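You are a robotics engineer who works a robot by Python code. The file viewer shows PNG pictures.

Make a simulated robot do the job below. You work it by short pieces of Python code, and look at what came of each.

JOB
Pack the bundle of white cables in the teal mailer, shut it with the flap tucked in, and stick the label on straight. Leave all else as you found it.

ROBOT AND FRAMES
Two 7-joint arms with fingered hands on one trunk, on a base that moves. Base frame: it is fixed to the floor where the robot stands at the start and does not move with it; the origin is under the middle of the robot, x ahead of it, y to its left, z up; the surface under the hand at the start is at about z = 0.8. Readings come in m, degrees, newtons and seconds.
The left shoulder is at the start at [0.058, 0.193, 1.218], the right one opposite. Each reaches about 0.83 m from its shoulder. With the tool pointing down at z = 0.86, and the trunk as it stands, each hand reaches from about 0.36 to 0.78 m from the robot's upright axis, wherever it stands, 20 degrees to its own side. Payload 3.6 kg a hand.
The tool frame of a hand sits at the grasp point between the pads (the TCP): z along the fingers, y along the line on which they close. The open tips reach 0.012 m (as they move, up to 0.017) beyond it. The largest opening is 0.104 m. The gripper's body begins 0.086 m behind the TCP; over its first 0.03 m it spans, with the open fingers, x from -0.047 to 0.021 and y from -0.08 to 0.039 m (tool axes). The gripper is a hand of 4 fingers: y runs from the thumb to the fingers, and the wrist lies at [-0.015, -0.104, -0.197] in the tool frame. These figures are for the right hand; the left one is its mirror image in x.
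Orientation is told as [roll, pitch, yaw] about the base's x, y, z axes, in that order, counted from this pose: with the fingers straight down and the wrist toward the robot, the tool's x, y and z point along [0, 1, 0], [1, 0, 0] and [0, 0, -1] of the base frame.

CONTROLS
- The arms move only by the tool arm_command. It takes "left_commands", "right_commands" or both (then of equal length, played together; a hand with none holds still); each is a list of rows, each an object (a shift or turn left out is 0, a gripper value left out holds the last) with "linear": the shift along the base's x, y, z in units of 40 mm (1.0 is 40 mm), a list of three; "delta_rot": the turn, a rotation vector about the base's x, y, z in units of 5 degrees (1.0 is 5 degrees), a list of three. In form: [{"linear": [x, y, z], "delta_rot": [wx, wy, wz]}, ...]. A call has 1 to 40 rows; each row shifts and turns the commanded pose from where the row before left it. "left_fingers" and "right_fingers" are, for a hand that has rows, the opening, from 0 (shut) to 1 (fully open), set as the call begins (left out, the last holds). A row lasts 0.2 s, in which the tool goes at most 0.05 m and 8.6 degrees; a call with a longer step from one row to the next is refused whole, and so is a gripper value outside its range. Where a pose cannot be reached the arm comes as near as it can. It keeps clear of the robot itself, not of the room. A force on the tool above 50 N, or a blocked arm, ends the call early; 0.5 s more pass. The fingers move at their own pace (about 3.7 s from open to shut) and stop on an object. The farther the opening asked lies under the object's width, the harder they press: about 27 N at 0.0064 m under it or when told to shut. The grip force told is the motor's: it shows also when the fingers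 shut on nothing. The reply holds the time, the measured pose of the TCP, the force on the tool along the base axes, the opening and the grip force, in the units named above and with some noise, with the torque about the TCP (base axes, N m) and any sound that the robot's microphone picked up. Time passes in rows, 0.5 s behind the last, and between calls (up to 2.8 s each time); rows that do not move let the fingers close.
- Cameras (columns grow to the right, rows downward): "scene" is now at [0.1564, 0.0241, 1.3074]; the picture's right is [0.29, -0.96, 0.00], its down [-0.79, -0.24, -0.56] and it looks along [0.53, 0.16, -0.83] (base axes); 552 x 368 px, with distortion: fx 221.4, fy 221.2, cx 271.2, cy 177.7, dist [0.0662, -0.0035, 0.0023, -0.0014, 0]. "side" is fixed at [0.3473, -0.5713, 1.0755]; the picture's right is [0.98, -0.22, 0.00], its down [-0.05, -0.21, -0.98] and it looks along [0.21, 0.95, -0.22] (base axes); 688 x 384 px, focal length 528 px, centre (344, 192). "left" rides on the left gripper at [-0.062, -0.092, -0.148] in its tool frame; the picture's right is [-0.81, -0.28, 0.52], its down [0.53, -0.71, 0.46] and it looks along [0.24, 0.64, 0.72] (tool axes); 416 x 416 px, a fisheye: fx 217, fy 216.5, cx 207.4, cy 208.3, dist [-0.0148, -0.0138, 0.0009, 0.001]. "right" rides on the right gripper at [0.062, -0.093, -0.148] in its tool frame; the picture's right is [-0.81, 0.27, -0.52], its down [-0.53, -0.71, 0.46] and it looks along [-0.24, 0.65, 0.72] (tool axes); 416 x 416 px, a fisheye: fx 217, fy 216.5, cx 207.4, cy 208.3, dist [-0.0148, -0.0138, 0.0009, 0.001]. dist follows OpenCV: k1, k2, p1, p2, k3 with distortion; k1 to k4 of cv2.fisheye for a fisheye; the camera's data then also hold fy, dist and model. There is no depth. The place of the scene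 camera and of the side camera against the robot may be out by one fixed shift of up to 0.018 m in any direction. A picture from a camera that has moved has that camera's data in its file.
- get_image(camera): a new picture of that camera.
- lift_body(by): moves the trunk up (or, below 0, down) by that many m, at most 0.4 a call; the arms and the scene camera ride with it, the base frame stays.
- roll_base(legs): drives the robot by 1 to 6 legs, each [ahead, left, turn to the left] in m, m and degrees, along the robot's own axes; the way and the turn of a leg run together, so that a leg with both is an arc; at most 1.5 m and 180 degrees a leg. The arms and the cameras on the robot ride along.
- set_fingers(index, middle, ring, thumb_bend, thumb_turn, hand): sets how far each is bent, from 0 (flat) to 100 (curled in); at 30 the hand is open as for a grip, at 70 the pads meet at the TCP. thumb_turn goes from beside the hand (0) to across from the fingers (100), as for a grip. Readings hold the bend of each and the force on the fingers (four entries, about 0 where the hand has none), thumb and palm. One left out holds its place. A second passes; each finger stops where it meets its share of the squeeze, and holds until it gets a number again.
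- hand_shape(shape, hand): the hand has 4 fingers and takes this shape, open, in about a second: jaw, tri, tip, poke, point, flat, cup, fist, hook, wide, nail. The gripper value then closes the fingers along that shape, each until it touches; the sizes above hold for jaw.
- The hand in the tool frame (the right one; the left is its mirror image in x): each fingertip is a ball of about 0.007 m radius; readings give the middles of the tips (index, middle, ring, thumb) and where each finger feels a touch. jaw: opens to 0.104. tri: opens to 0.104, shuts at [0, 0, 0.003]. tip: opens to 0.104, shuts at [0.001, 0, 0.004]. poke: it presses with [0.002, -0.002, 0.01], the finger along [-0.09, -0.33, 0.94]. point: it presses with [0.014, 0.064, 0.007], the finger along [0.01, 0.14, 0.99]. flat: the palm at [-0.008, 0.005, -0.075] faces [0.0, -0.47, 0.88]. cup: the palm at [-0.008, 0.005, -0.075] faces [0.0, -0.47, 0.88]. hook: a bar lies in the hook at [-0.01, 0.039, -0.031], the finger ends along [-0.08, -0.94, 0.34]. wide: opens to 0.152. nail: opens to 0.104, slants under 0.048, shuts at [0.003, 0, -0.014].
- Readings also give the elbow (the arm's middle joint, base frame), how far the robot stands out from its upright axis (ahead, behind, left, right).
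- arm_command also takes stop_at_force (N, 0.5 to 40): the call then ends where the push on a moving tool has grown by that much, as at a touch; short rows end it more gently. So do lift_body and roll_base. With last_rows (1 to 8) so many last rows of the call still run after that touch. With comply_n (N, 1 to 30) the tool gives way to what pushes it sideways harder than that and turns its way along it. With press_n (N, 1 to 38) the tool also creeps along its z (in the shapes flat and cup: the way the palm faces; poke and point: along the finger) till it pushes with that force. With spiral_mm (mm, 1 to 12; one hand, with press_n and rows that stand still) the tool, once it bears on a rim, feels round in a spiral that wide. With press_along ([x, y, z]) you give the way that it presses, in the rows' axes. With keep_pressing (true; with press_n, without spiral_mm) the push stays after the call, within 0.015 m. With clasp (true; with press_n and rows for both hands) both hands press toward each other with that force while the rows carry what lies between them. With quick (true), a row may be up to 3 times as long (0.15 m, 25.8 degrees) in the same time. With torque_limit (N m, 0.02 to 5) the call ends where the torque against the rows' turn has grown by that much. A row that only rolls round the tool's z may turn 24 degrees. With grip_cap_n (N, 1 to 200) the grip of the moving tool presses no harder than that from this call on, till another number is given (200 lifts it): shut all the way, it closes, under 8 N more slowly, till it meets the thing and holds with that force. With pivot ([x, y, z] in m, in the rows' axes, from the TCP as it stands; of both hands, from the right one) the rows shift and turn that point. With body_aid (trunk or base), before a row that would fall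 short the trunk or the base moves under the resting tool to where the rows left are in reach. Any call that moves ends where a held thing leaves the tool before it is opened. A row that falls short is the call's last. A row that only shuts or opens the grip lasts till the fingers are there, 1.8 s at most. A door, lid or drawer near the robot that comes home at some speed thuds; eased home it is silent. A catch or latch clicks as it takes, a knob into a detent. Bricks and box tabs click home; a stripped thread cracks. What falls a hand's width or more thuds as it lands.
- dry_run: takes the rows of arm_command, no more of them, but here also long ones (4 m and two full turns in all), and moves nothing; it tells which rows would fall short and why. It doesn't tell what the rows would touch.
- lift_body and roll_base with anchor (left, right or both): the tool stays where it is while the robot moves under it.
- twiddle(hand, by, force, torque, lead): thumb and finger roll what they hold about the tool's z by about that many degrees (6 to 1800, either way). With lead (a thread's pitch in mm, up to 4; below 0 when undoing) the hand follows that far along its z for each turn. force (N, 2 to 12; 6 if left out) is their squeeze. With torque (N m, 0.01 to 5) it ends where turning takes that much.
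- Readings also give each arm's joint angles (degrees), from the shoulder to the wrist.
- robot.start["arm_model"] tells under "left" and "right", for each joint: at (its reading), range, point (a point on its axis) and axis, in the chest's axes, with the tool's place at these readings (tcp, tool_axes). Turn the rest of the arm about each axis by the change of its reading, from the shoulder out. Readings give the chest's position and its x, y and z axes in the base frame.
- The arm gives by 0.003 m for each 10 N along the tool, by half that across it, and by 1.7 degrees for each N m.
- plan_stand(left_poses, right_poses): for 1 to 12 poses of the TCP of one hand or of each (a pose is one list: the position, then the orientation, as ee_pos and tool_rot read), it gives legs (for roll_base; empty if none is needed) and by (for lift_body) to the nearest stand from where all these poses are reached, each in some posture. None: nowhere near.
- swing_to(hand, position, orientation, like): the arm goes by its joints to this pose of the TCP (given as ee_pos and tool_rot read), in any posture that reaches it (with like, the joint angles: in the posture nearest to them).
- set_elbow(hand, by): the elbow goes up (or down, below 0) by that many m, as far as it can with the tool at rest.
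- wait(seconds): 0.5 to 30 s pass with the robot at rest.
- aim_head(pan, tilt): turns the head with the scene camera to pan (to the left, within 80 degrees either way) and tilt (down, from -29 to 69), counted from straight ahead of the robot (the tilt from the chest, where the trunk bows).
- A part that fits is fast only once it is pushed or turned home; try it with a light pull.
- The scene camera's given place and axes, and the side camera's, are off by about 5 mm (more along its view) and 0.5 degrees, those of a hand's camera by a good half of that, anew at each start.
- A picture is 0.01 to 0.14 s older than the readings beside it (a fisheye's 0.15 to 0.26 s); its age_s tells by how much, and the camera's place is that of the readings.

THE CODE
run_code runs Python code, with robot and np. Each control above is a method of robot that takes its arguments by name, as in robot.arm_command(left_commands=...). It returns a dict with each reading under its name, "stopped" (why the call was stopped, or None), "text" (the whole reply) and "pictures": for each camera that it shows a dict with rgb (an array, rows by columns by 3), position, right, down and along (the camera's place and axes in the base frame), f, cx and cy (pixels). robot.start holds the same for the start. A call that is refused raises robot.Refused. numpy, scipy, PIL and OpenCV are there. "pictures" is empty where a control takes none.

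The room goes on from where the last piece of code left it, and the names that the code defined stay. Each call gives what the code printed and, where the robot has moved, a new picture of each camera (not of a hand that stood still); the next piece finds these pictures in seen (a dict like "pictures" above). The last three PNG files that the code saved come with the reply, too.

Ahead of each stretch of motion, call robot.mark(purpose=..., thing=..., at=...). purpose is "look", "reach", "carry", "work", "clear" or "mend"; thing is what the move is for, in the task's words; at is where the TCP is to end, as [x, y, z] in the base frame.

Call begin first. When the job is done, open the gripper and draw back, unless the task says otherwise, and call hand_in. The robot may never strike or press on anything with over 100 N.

Request:
begin()

```text
The code runs in /workdir/runs/start0.
time_s: 0.0
left_ee_pos: [0.3782, 0.282, 0.9756]
left_tool_rot: [0.0, 0.0, 0.0]
left_contact_force: [1.1, 0.6, -0.1]
left_ft_torque: [0.03, 0.0, -0.02]
left_width: 0.1036
left_gripper_force: 0.0
left_shape: jaw
left_bend: [30.0, 30.0, 30.0, 30.0, 97.0]
left_finger forces: [0.1, 0.1, 0.0, 0.1, 0.1, 0.0]
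left_fingertips: [[-0.0057, 0.0584, 0.0033], [0.0105, 0.0587, 0.0041], [0.0285, 0.0598, -0.0001], [0.0, -0.0593, 0.0018]]
left_joint angles: [20.2, 45.6, 12.9, 143.7, 42.9, -97.4, 29.2]
left_elbow: [0.0735, 0.4202, 1.0027]
right_ee_pos: [0.554, -0.0897, 0.9949]
right_tool_rot: [0.0, -0.1, 0.0]
right_contact_force: [-0.4, -0.1, 0.1]
right_ft_torque: [0.0, 0.03, 0.03]
right_width: 0.1037
right_gripper_force: 0.0
right_shape: jaw
right_bend: [30.0, 30.0, 30.0, 30.0, 97.0]
right_finger forces: [0.0, 0.0, 0.0, 0.1, 0.0, 0.0]
right_fingertips: [[0.0057, 0.0578, 0.0032], [-0.0113, 0.0589, 0.0039], [-0.028, 0.059, 0.0001], [-0.0002, -0.0597, 0.0024]]
right_joint angles: [86.2, 33.2, -59.7, 107.6, -141.5, 91.6, -121.3]
right_elbow: [0.3087, -0.3412, 1.1031]
trunk travel left (down, up): [-0.447, 0.089]
robot x, y, heading: [0.0059, 0.0017, 0.1]
stands out: [0.63, 0.26, 0.498, 0.415]
chest position: [0.0398, -0.0006, 1.2256]
chest axes: [[0.9167, 0.0, -0.3995], [0.0, 1.0, 0.0], [0.3995, 0.0, 0.9167]]
head pan, tilt: [16.9, 56.2]
at 0 s; pictures: scene, right, left, side
```

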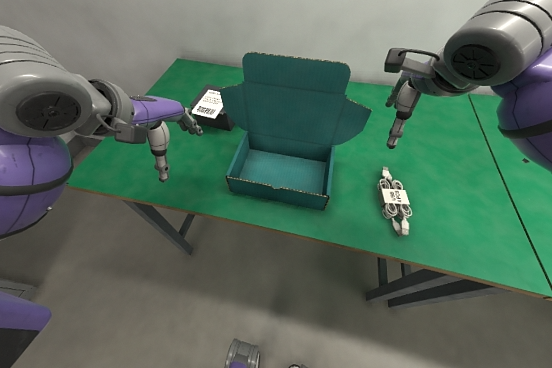

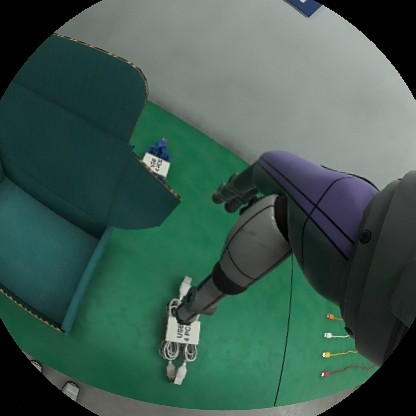

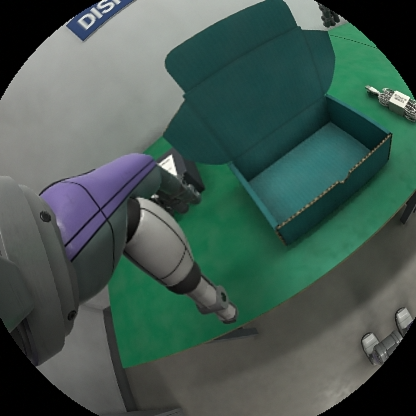

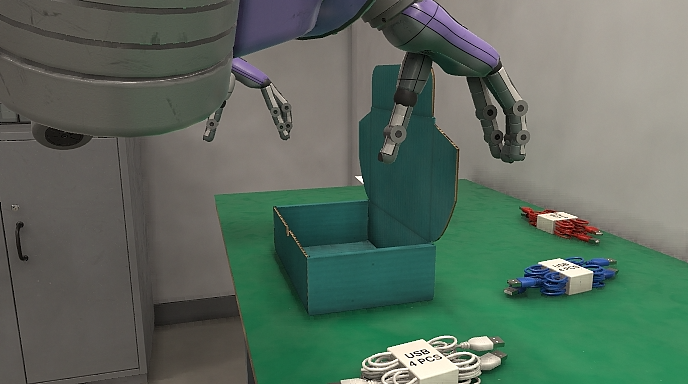

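```python
import numpy as np, cv2
from PIL import Image
S=robot.start
print(S.keys())
for k,v in S['pictures'].items():
    print(k,{a:(b if a!='rgb' else b.shape) for a,b in v.items()})
print(S['arm_model'])
def crop(p,box,s,name):
    im=Image.fromarray(p['rgb'] if isinstance(p,dict) else p).crop(box)
    im=im.resize((int(im.width*s),int(im.height*s)),Image.LANCZOS); im.save(name)
P0=S['pictures']
crop(P0['scene'],(170,30,430,250),4.5,'a.png')
crop(P0['side'],(250,50,640,384),3,'b.png')
crop(P0['left'],(130,0,416,270),4,'c.png')
```

```text
dict_keys(['stopped', 'text', 'time_s', 'left_ee_pos', 'left_tool_rot', 'left_contact_force', 'left_ft_torque', 'left_width', 'left_gripper_force', 'left_shape', 'left_bend', 'left_finger forces', 'left_fingertips', 'left_joint angles', 'left_elbow', 'right_ee_pos', 'right_tool_rot', 'right_contact_force', 'right_ft_torque', 'right_width', 'right_gripper_force', 'right_shape', 'right_bend', 'right_finger forces', 'right_fingertips', 'right_joint angles', 'right_elbow', 'trunk travel left (down, up)', 'robot x, y, heading', 'stands out', 'chest position', 'chest axes', 'head pan, tilt', 'pictures', 'arm_model'])
scene {'position': array([0.1564, 0.0241, 1.3074]), 'right': array([ 0.2906, -0.9568,  0.    ]), 'down': array([-0.7949, -0.2414, -0.5566]), 'along': array([ 0.5326,  0.1618, -0.8308]), 'f': 221.4, 'cx': 271.2, 'cy': 177.7, 'fy': 221.2, 'dist': array([ 0.0662, -0.0035,  0.0023, -0.0014,  0.    ]), 'model': 'radial', 'age_s': 0.037, 'rgb': (368, 552, 3)}
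right {'position': array([ 0.4611, -0.0288,  1.1426]), 'right': array([ 0.2753, -0.8103,  0.5173]), 'down': array([-0.7138, -0.5328, -0.4546]), 'along': array([ 0.644 , -0.244 , -0.7251]), 'f': 217.0, 'cx': 207.4, 'cy': 208.3, 'fy': 216.5, 'dist': array([-0.0148, -0.0138,  0.0009,  0.001 ]), 'model': 'fisheye', 'age_s': 0.253, 'rgb': (416, 416, 3)}
left {'position': array([0.285 , 0.219 , 1.1241]), 'right': array([-0.2757, -0.8104, -0.517 ]), 'down': array([-0.7138,  0.5328, -0.4546]), 'along': array([ 0.6438,  0.2436, -0.7254]), 'f': 217.0, 'cx': 207.4, 'cy': 208.3, 'fy': 216.5, 'dist': array([-0.0148, -0.0138,  0.0009,  0.001 ]), 'model': 'fisheye', 'age_s': 0.205, 'rgb': (416, 416, 3)}
side {'position': array([ 0.3473, -0.5713,  1.0755]), 'right': array([ 0.9761, -0.2174,  0.    ]), 'down': array([-0.0471, -0.2113, -0.9763]), 'along': array([ 0.2122,  0.9529, -0.2165]), 'f': 527.5, 'cx': 344.0, 'cy': 192.0, 'age_s': 0.07, 'rgb': (384, 688, 3)}
{'left': {'at': [20.23, 45.59, 12.88, 143.74, 42.91, -97.41, 29.21], 'range': [[-66.0, 170.0], [-23.0, 147.0], [-147.0, 147.0], [2.0, 144.0], [-164.0, 164.0], [-115.0, 115.0], [-172.0, 172.0]], 'point': [[0.02, 0.1246, 0.0], [0.02, 0.1926, 0.0], [0.0426, 0.2595, -0.0615], [0.1206, 0.42, -0.1907], [0.1738, 0.3914, -0.1152], [0.2352, 0.2967, 0.0448], [0.2831, 0.2967, 0.0177]], 'axis': [[0.0, -1.0, 0.0], [0.9383, 0.0, 0.3458], [-0.2419, -0.7144, 0.6566], [0.4499, -0.6821, -0.5764], [-0.3133, 0.4839, -0.8171], [-0.2399, -0.8729, -0.4249], [-0.8707, 0.0, 0.4917]], 'slides': [False, False, False, False, False, False, False], 'tcp': [0.4097, 0.2817, -0.0943], 'tool_axes': [[0.0, 1.0, -0.0001], [0.9167, 0.0, 0.3995], [0.3995, 0.0, -0.9167]]}, 'right': {'at': [86.18, 33.2, -59.74, 107.57, -141.51, 91.65, -121.29], 'range': [[-66.0, 170.0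], [-23.0, 147.0], [-147.0, 147.0], [2.0, 144.0], [-164.0, 164.0], [-115.0, 115.0], [-172.0, 172.0]], 'point': [[0.02, -0.1246, 0.0], [0.02, -0.1926, 0.0], [0.0981, -0.2439, -0.0052], [0.2952, -0.3424, -0.0037], [0.3441, -0.2725, 0.0419], [0.3891, -0.1052, 0.1332], [0.437, -0.1052, 0.1062]], 'axis': [[0.0, -1.0, 0.0], [-0.0667, 0.0, -0.9978], [0.8349, -0.5476, -0.0558], [-0.2178, -0.4217, 0.8802], [0.23, 0.8543, 0.4661], [-0.4199, 0.5192, -0.7444], [0.871, 0.0, -0.4913]], 'slides': [False, False, False, False, False, False, False], 'tcp': [0.5637, -0.0902, -0.0058], 'tool_axes': [[-0.0001, 1.0, -0.0001], [0.9166, 0.0001, 0.3999], [0.3999, -0.0001, -0.9166]]}}
at 0 s; pictures: a.png, b.png, c.png
```

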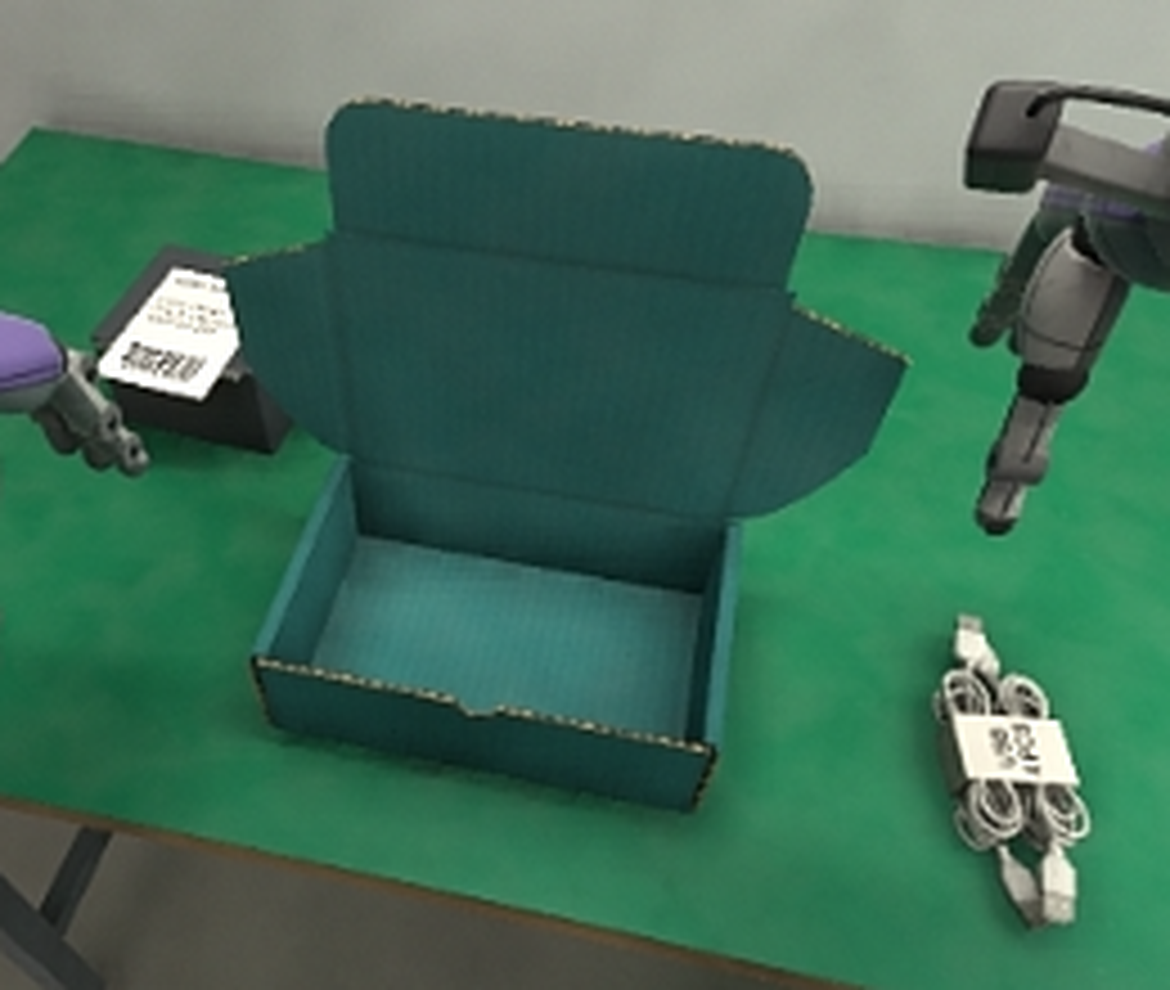

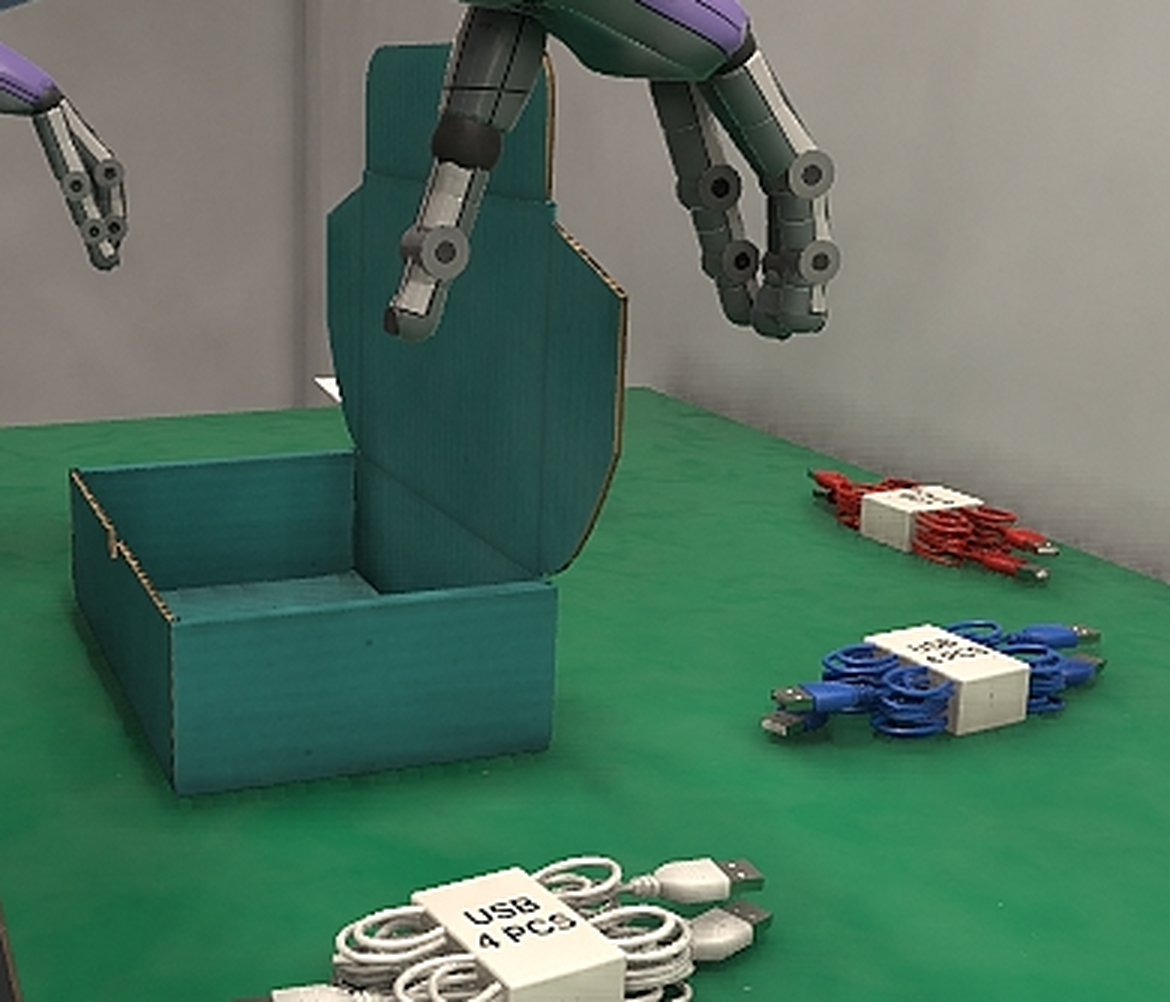

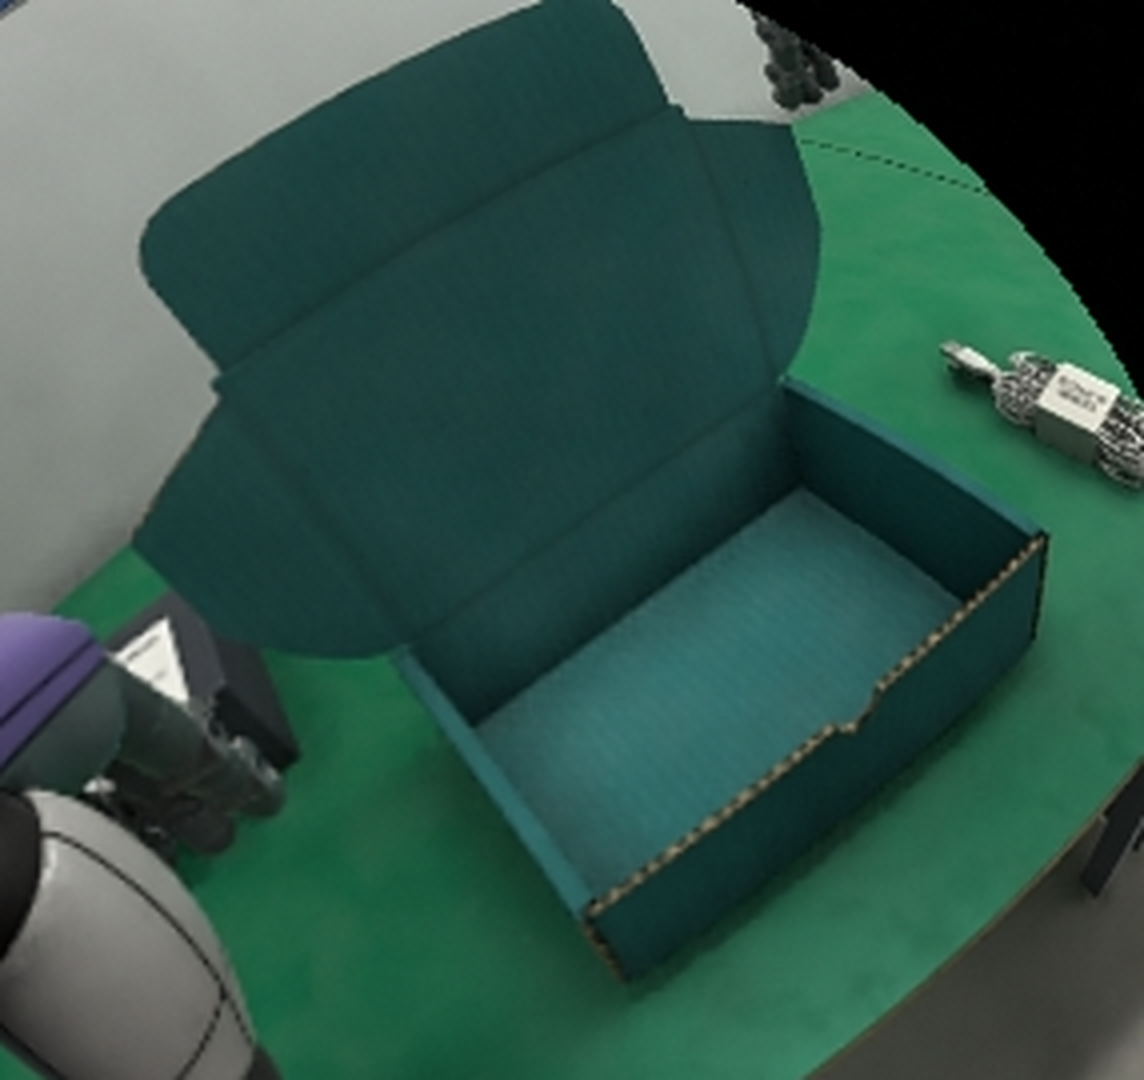

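```python
from scipy.spatial.transform import Rotation as Rot
from scipy.optimize import least_squares
def getimg(cam):
    r=robot.get_image(camera=cam)
    return r['pictures'][cam]
def avg(cam,n=6):
    ps=[getimg(cam) for _ in range(n)]
    p=dict(ps[-1]); p['rgb']=np.mean([q['rgb'].astype(float) for q in ps],0).round().astype(np.uint8)
    for k in ('position','right','down','along'): p[k]=np.mean([q[k] for q in ps],0)
    return p
def Kof(p): return np.array([[p['f'],0,p['cx']],[0,p.get('fy',p['f']),p['cy']],[0,0,1.]])
def Rof(p): return np.stack([p['right'],p['down'],p['along']],1)
def ray(p,uv):
    uv=np.array(uv,float).reshape(1,1,2)
    m=p.get('model')
    if m=='fisheye': n=cv2.fisheye.undistortPoints(uv,Kof(p),np.array(p['dist'],float))[0,0]
    elif m=='radial': n=cv2.undistortPointsIter(uv,Kof(p),np.array(p['dist'],float),None,None,(3,50,1e-9))[0,0]
    else: n=np.array([(uv[0,0,0]-p['cx'])/p['f'],(uv[0,0,1]-p['cy'])/p['f']])
    d=Rof(p)@np.array([n[0],n[1],1]); return np.array(p['position'],float),d/np.linalg.norm(d)
def proj(p,X):
    X=np.atleast_2d(np.array(X,float)); c=(X-p['position'])@Rof(p)
    m=p.get('model')
    if m=='fisheye':
        r=np.hypot(c[:,0],c[:,1]); th=np.arctan2(r,c[:,2]); k=p['dist']
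        td=th*(1+k[0]*th**2+k[1]*th**4+k[2]*th**6+k[3]*th**8)
        return np.stack([p['cx']+p['f']*td*c[:,0]/r,p['cy']+p['fy']*td*c[:,1]/r],1)
    if m=='radial': return cv2.projectPoints(c,np.zeros(3),np.zeros(3),Kof(p),np.array(p['dist'],float))[0][:,0]
    return np.stack([p['cx']+p['f']*c[:,0]/c[:,2],p['cy']+p['f']*c[:,1]/c[:,2]],1)
def onz(p,uv,z):
    o,d=ray(p,uv); return o+d*(z-o[2])/d[2]
def tri(obs):
    A=np.zeros((3,3));b=np.zeros(3)
    rs=[ray(p,uv) for p,uv in obs]
    for o,d in rs:
        M=np.eye(3)-np.outer(d,d);A+=M;b+=M@o
    X=np.linalg.solve(A,b)
    return X,[round(1000*np.linalg.norm(np.cross(X-o,d)),1) for o,d in rs]
from PIL import ImageDraw
def view(p,box,s,name,gam=0.75,grid=10,pts=None,lines=None):
    a=(255*(p['rgb']/255.)**gam).astype(np.uint8)
    im=Image.fromarray(a).crop(box); im=im.resize((int(im.width*s),int(im.height*s)),Image.BICUBIC)
    d=ImageDraw.Draw(im)
    T=lambda u,v:((u+0.5-box[0])*s,(v+0.5-box[1])*s)
    if grid:
        for u in range((box[0]//grid+1)*grid,box[2],grid):
            x=T(u,0)[0]; d.line([x,0,x,8],fill='yellow'); 
            if u%(2*grid)==0: d.text((x-8,9),str(u),fill='yellow')
        for v in range((box[1]//grid+1)*grid,box[3],grid):
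            y=T(0,v)[1]; d.line([0,y,8,y],fill='yellow')
            if v%(2*grid)==0: d.text((10,y-5),str(v),fill='yellow')
    if pts is not None:
        for u,v in proj(p,pts):
            x,y=T(u,v); d.ellipse([x-2,y-2,x+2,y+2],outline='red')
    if lines is not None:
        for L in lines:
            L=np.array(L,float); Q=np.concatenate([np.linspace(L[i],L[i+1],10) for i in range(len(L)-1)])
            d.line([T(u,v) for u,v in proj(p,Q)],fill=(255,60,60),width=1)
    im.save(name)
np.set_printoptions(precision=4,suppress=True)
A={c:avg(c) for c in ('scene','side','left','right')}
r=robot.get_image(camera='side');print(r['text'])
view(A['scene'],(180,40,380,220),6,'a.png')
view(A['side'],(260,55,480,325),4.5,'b.png')
view(A['right'],(0,20,230,400),3.2,'c.png')
```

```text
taken
at 0 s; pictures: a.png, b.png, c.png
```

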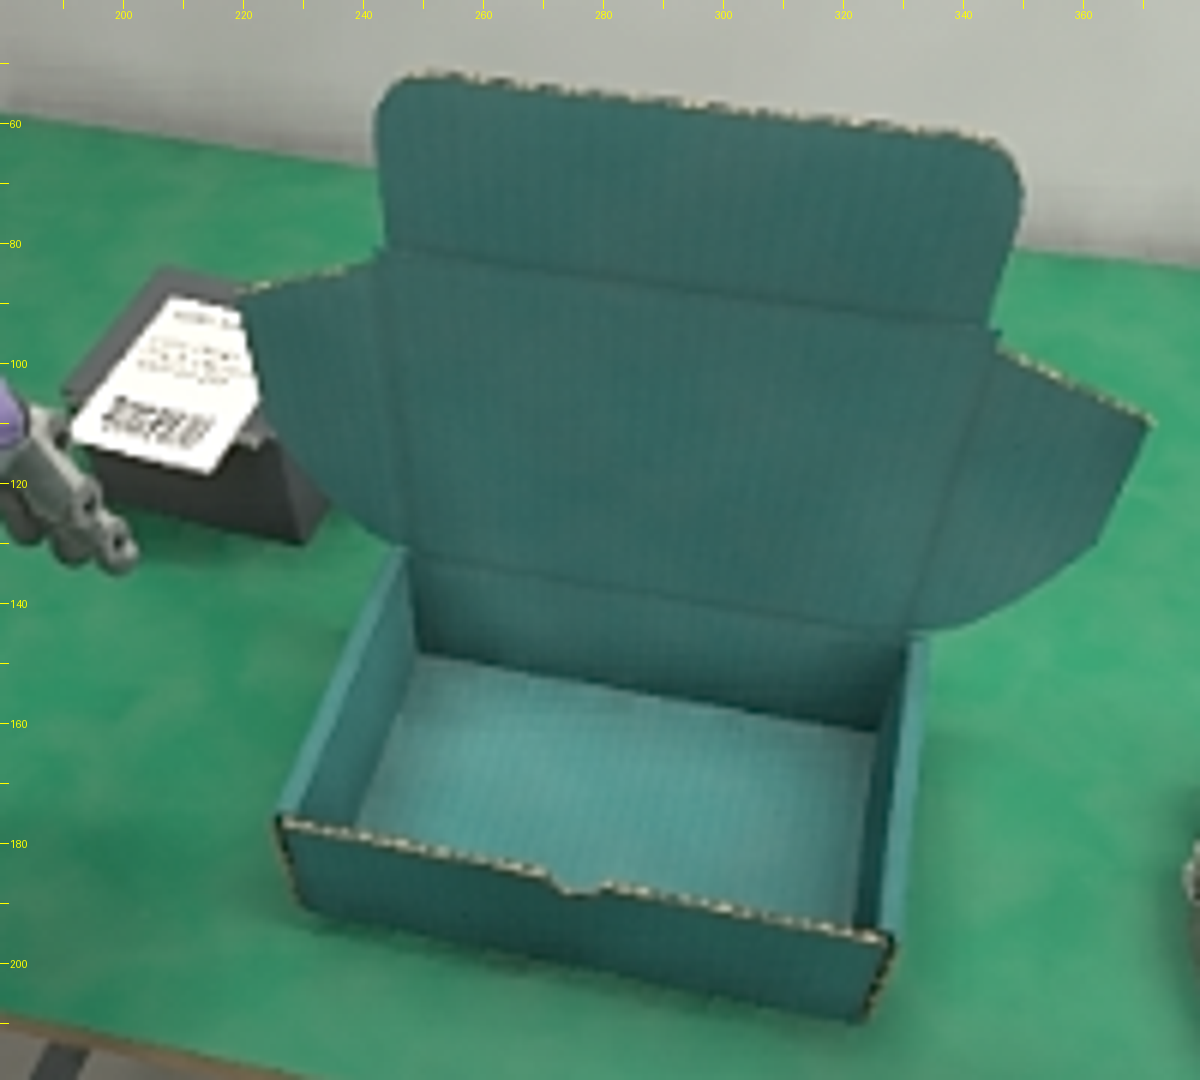

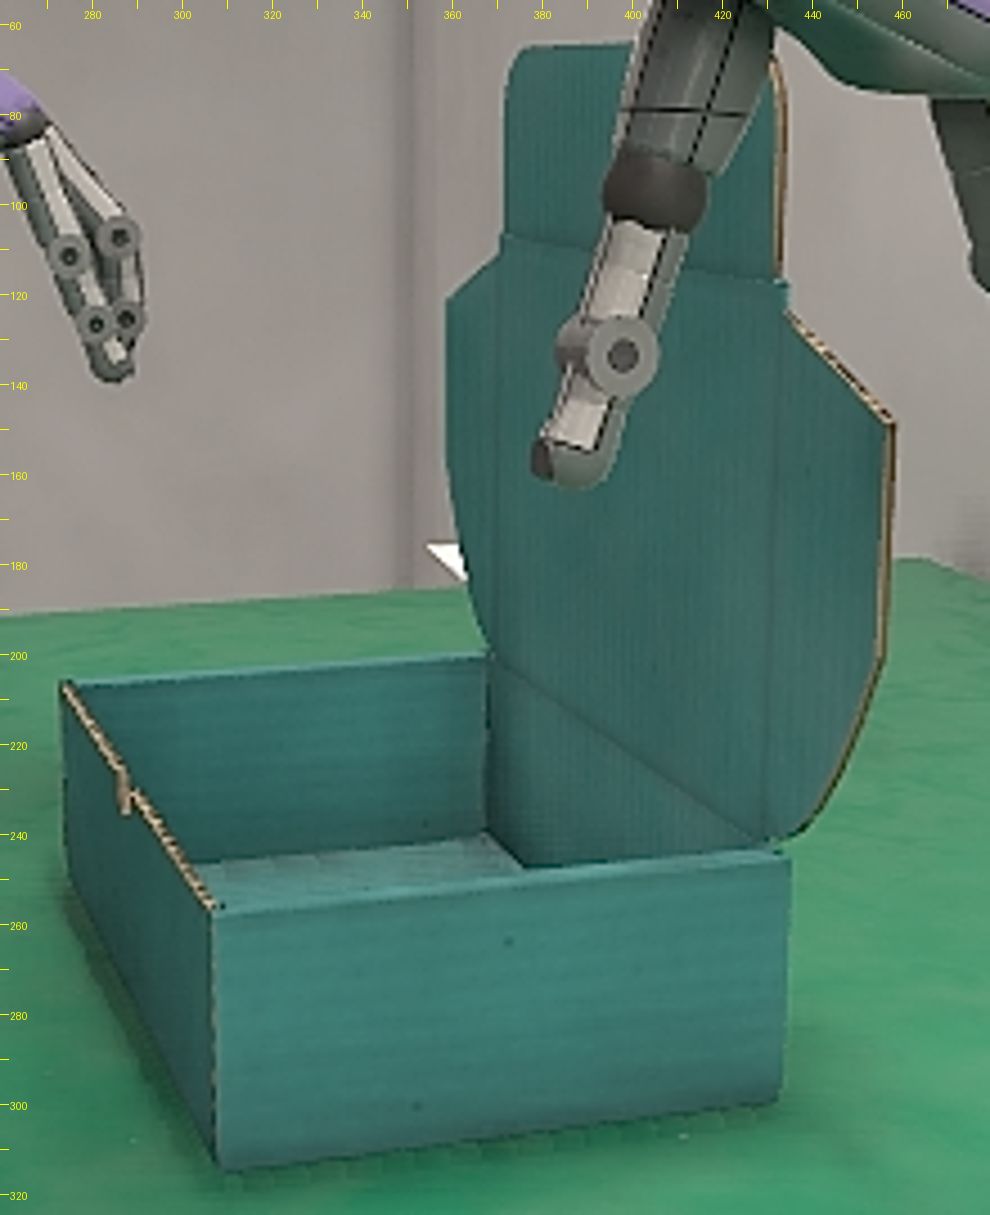

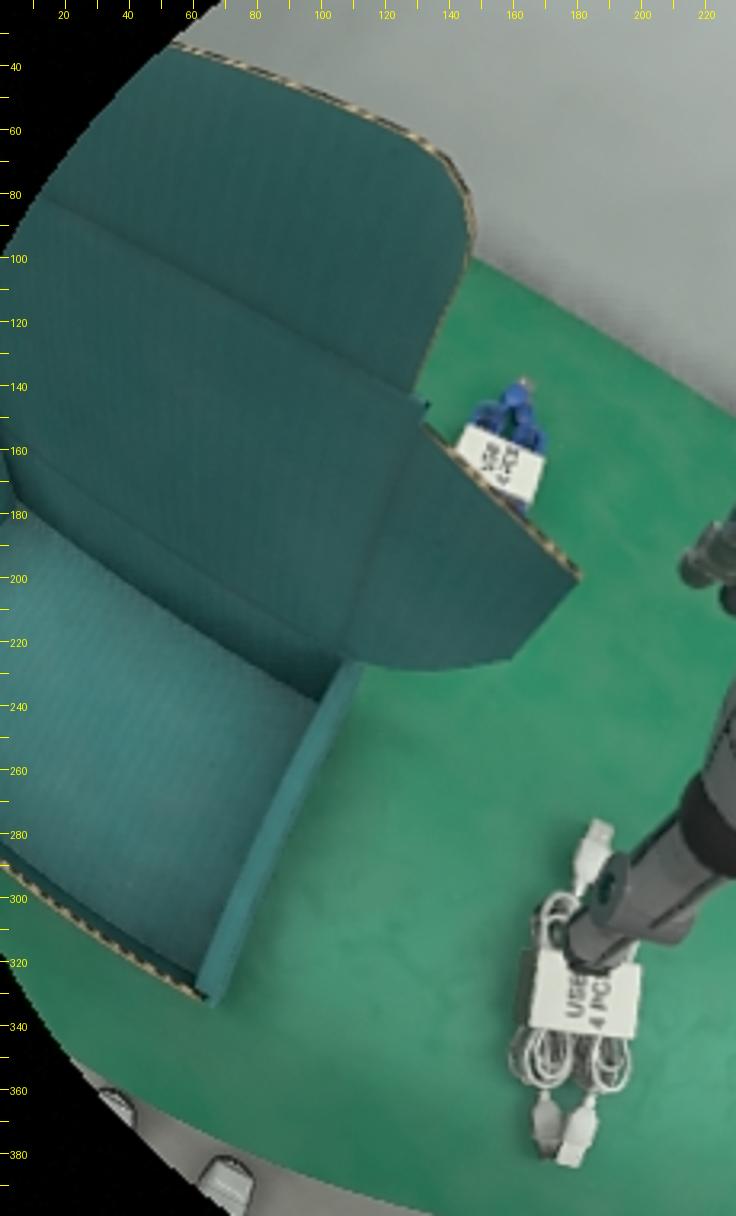

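```python
view(A['left'],(140,0,416,260),4.5,'a.png')
view(A['side'],(320,320,520,384),6,'b.png')
im=[]
view(A['scene'],(365,155,425,245),10,'t1.png');view(A['right'],(145,270,215,390),7.5,'t2.png');view(A['left'],(356,70,416,130),10,'t3.png')
def hcat(names,out):
    ims=[Image.open(n) for n in names]; W=sum(i.width for i in ims);H=max(i.height for i in ims)
    o=Image.new('RGB',(W,H));x=0
    for i in ims:o.paste(i,(x,0));x+=i.width
    import os
    for n in names: os.remove(n)
    o.save(out)
hcat(['t1.png','t2.png','t3.png'],'c.png')
```

```text
at 0 s; pictures: a.png, b.png, c.png
```

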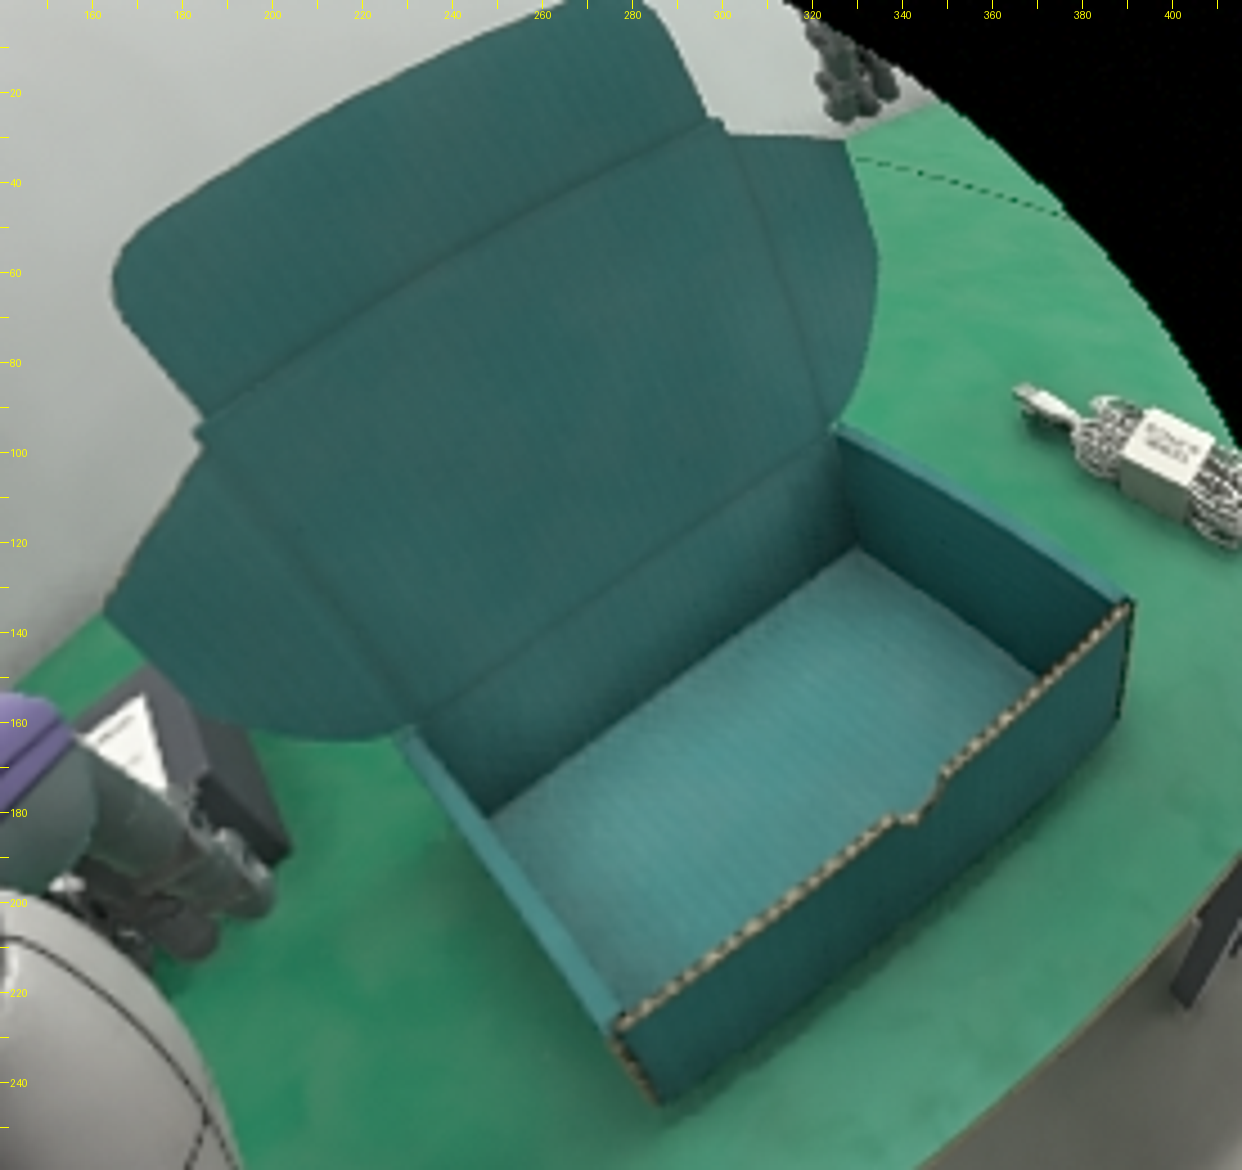

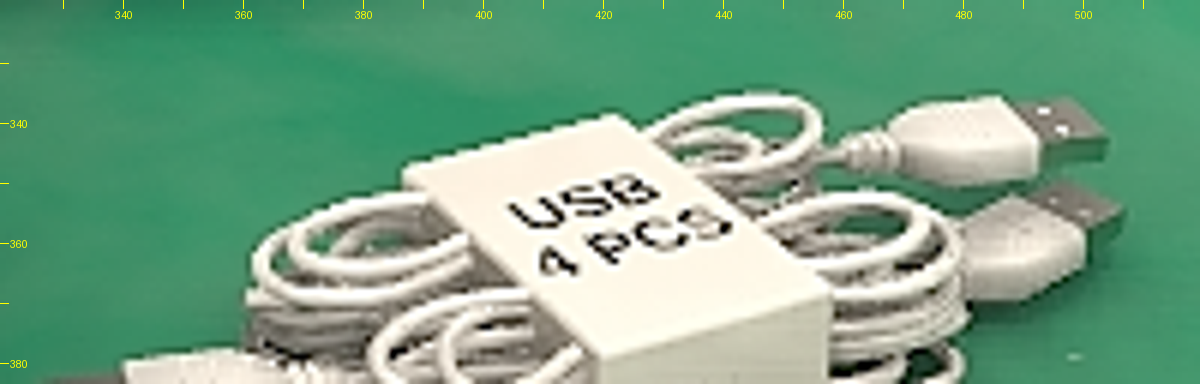

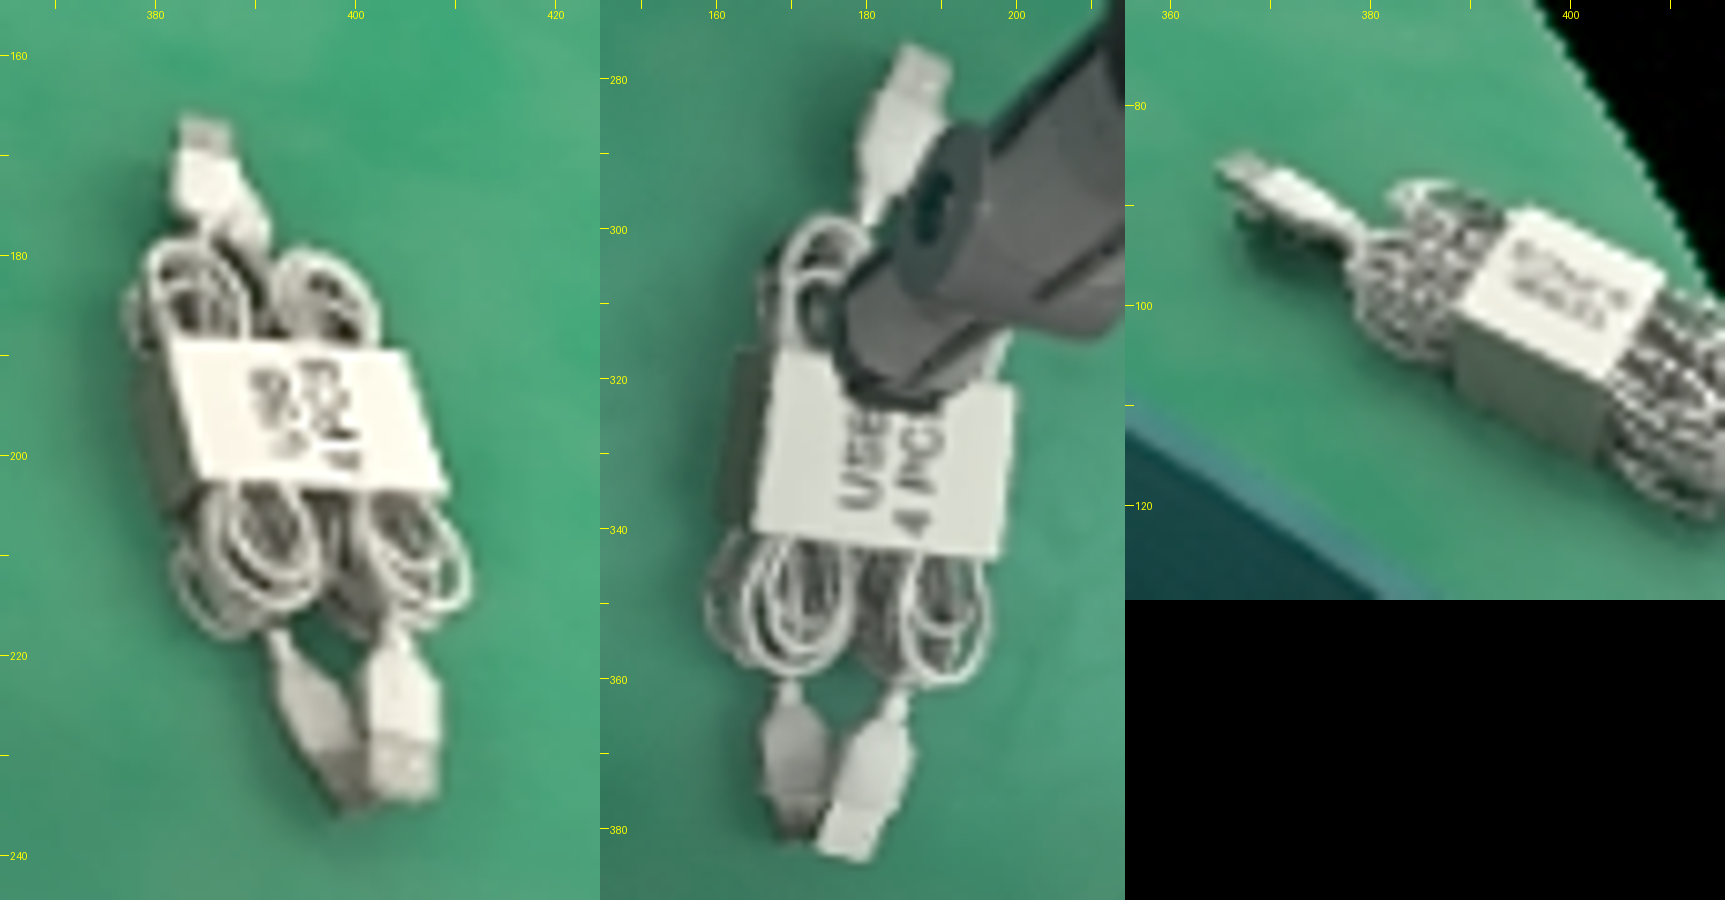

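```python
def V(box,s,d): return {k:(x/s+box[0]-.5,y/s+box[1]-.5) for k,(x,y) in d.items()}
O={'scene':V((180,40),6,dict(FLT=(274,816),FRT=(900,937),FLB=(302,906),FRB=(866,1022),BLT=(394,547),BRT=(930,637),iBL=(419,653),iBR=(876,731),LTL=(376,246),LTR=(1001,329),WL=(236,291),WR=(1154,421),WR2=(1098,543),labFL=(68,440),stFR=(305,545))),
'side':V((260,55),4.5,dict(FLT=(62,680),FRT=(217,912),FRB=(219,1170),FLB=(68,880),BRT=(791,855),iBL=(485,831),LTL=(501,234),LTR=(788,281),WR=(893,422),WR2=(884,660),WL=(446,299),labFL=(426,545))),
'left':V((140,0),4.5,dict(FLT=(610,1033),FRT=(1134,600),FRB=(1119,715),FLB=(659,1106),BLT=(396,738),BRT=(838,421),iBR=(858,547),LTL=(194,432),LTR=(720,117),WL=(103,609),WR=(845,140),WR2=(879,262),stFR=(291,850))),
'right':V((0,20),3.2,dict(FRT=(214,1006),BRT=(364,663),LTR=(430,403),WR=(581,574),WR2=(513,658)))}
O['side'].update(V((320,320),6,dict(b_mp=(402,168),b_pp=(615,114),b_pm=(831,290),b_mm=(601,359))))
O['scene'].update(V((365,155),10,dict(b_pp=(168,340),b_pm=(405,352),b_mm=(449,494),b_mp=(203,478),tipF=(205,117),tipN=(405,800))))
O['right'].update(V((145,270),7.5,dict(b_pp=(180,350),b_pm=(415,385),b_mm=(399,558),b_mp=(154,528),tipF=(328,52),tipN=(242,857))))
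O['left'].update(V((356,70),10,dict(b_pp=(331,305),b_pm=(395,203),b_mm=(540,272),b_mp=(481,380),tipF=(102,160))))
def adj(p,x):
    q=dict(p); R=Rot.from_rotvec(x[3:]).as_matrix(); q['position']=p['position']+x[:3]
    for k in('right','down','along'): q[k]=R@p[k]
    return q
cams=['scene','side','left','right']
names=sorted({k for c in O for k in O[c]})
X0={}
for n in names:
    X0[n],e=tri([(A[c],O[c][n]) for c in cams if n in O[c]]);print(n,X0[n],e)
sig={'scene':(.009,.009),'side':(.009,.009),'left':(.0025,.005),'right':(.0025,.005)}
def res(x):
    out=[]
    Xs=x[24:].reshape(-1,3)
    for i,c in enumerate(cams):
        q=adj(A[c],x[6*i:6*i+6]); ks=list(O[c])
        out+=list(((proj(q,Xs[[names.index(k) for k in ks]])-np.array([O[c][k] for k in ks]))/0.6).ravel())
        out+=list(x[6*i:6*i+3]/sig[c][0])+list(x[6*i+3:6*i+6]/sig[c][1])
    return np.array(out)
sol=least_squares(res,np.r_[np.zeros(24),np.array([X0[n] for n in names]).ravel()],loss='soft_l1')
print(sol.cost,sol.x[:24].reshape(4,6))
X={n:v for n,v in zip(names,sol.x[24:].reshape(-1,3))}
for n in names: print(n,X[n])
CAL={c:sol.x[6*i:6*i+6] for i,c in enumerate(cams)}
B={c:adj(A[c],CAL[c]) for c in cams}
def Rtool(rpy): return Rot.from_euler('xyz',rpy,degrees=True).as_matrix()@np.array([[0,1,0],[1,0,0],[0,0,-1.]])
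def tips(r,h): return np.array(r[h+'_ee_pos'])+np.array(r[h+'_fingertips'])@Rtool(r[h+'_tool_rot']).T
T=np.r_[tips(S,'left'),tips(S,'right')]
view(B['side'],(180,50,560,200),3.5,'a.png',pts=T)
view(B['scene'],(130,70,430,200),4.5,'b.png',pts=T)
view(B['left'],(140,160,280,340),4,'t1.png',pts=T);view(B['right'],(140,160,280,340),4,'t2.png',pts=T);hcat(['t1.png','t2.png'],'c.png')
```

```text
BLT [0.5997 0.2402 0.8403] [np.float64(4.7), np.float64(4.7)]
BRT [ 0.5834 -0.009   0.8742] [np.float64(11.6), np.float64(4.0), np.float64(8.3), np.float64(3.6)]
FLB [0.4125 0.2223 0.8043] [np.float64(7.9), np.float64(2.7), np.float64(6.3)]
FLT [0.4117 0.2221 0.8757] [np.float64(7.9), np.float64(3.4), np.float64(6.1)]
FRB [ 0.4289 -0.0232  0.8068] [np.float64(8.9), np.float64(3.9), np.float64(8.0)]
FRT [ 0.4289 -0.0204  0.8743] [np.float64(9.7), np.float64(3.7), np.float64(7.4), np.float64(2.5)]
LTL [0.5664 0.2219 1.0234] [np.float64(8.0), np.float64(4.7), np.float64(6.8)]
LTR [0.5817 0.0019 1.024 ] [np.float64(9.7), np.float64(4.4), np.float64(7.1), np.float64(3.7)]
WL [0.5605 0.2789 0.9971] [np.float64(6.9), np.float64(4.4), np.float64(6.0)]
WR [ 0.5856 -0.0568  0.9956] [np.float64(10.6), np.float64(4.3), np.float64(6.5), np.float64(4.8)]
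WR2 [ 0.586  -0.0569  0.9376] [np.float64(11.3), np.float64(4.7), np.float64(8.1), np.float64(3.8)]
b_mm [ 0.4929 -0.2057  0.828 ] [np.float64(12.2), np.float64(3.6), np.float64(8.0), np.float64(4.6)]
b_mp [ 0.4804 -0.1517  0.8289] [np.float64(12.3), np.float64(3.8), np.float64(7.3), np.float64(4.8)]
b_pm [ 0.5314 -0.1965  0.828 ] [np.float64(13.1), np.float64(3.7), np.float64(8.7), np.float64(4.7)]
b_pp [ 0.518  -0.1431  0.829 ] [np.float64(12.3), np.float64(3.8), np.float64(7.9), np.float64(4.4)]
iBL [0.5571 0.2122 0.8157] [np.float64(3.8), np.float64(3.8)]
iBR [ 0.6045 -0.0121  0.7783] [np.float64(3.3), np.float64(3.3)]
labFL [0.5776 0.3881 0.8856] [np.float64(4.3), np.float64(4.3)]
stFR [0.6616 0.327  0.7605] [np.float64(5.5), np.float64(5.5)]
tipF [ 0.6037 -0.1588  0.8123] [np.float64(8.9), np.float64(7.1), np.float64(7.1)]
tipN [ 0.4138 -0.2055  0.8104] [np.float64(6.8), np.float64(6.8)]
12.121824249402176 [[ 0.0029  0.0067 -0.0047  0.0069 -0.0058  0.0093]
 [ 0.0036  0.0019 -0.0045 -0.0039  0.0029  0.0029]
 [-0.0019 -0.0003  0.0007 -0.0006  0.0046 -0.0036]
 [ 0.0011 -0.0002 -0.0001 -0.001  -0.0035 -0.0017]]
BLT [0.5715 0.2381 0.8676]
BRT [ 0.5856 -0.0062  0.8704]
FLB [0.4138 0.2276 0.7983]
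FLT [0.4132 0.2273 0.8703]
FRB [ 0.4299 -0.0189  0.8029]
FRT [ 0.4301 -0.0179  0.8709]
LTL [0.5684 0.2272 1.0199]
LTR [0.5838 0.0051 1.021 ]
WL [0.5633 0.285  0.9928]
WR [ 0.5877 -0.0535  0.9927]
WR2 [ 0.5877 -0.0543  0.935 ]
b_mm [ 0.4946 -0.2029  0.8251]
b_mp [ 0.4824 -0.1489  0.8258]
b_pm [ 0.5328 -0.1937  0.8252]
b_pp [ 0.52   -0.1404  0.8259]
iBL [0.5647 0.2291 0.8047]
iBR [0.58   0.0036 0.8052]
labFL [0.5853 0.409  0.8756]
stFR [0.6218 0.3156 0.8011]
tipF [ 0.5977 -0.1493  0.8214]
tipN [ 0.417  -0.1946  0.8179]
at 0 s; pictures: a.png, b.png, c.png
```

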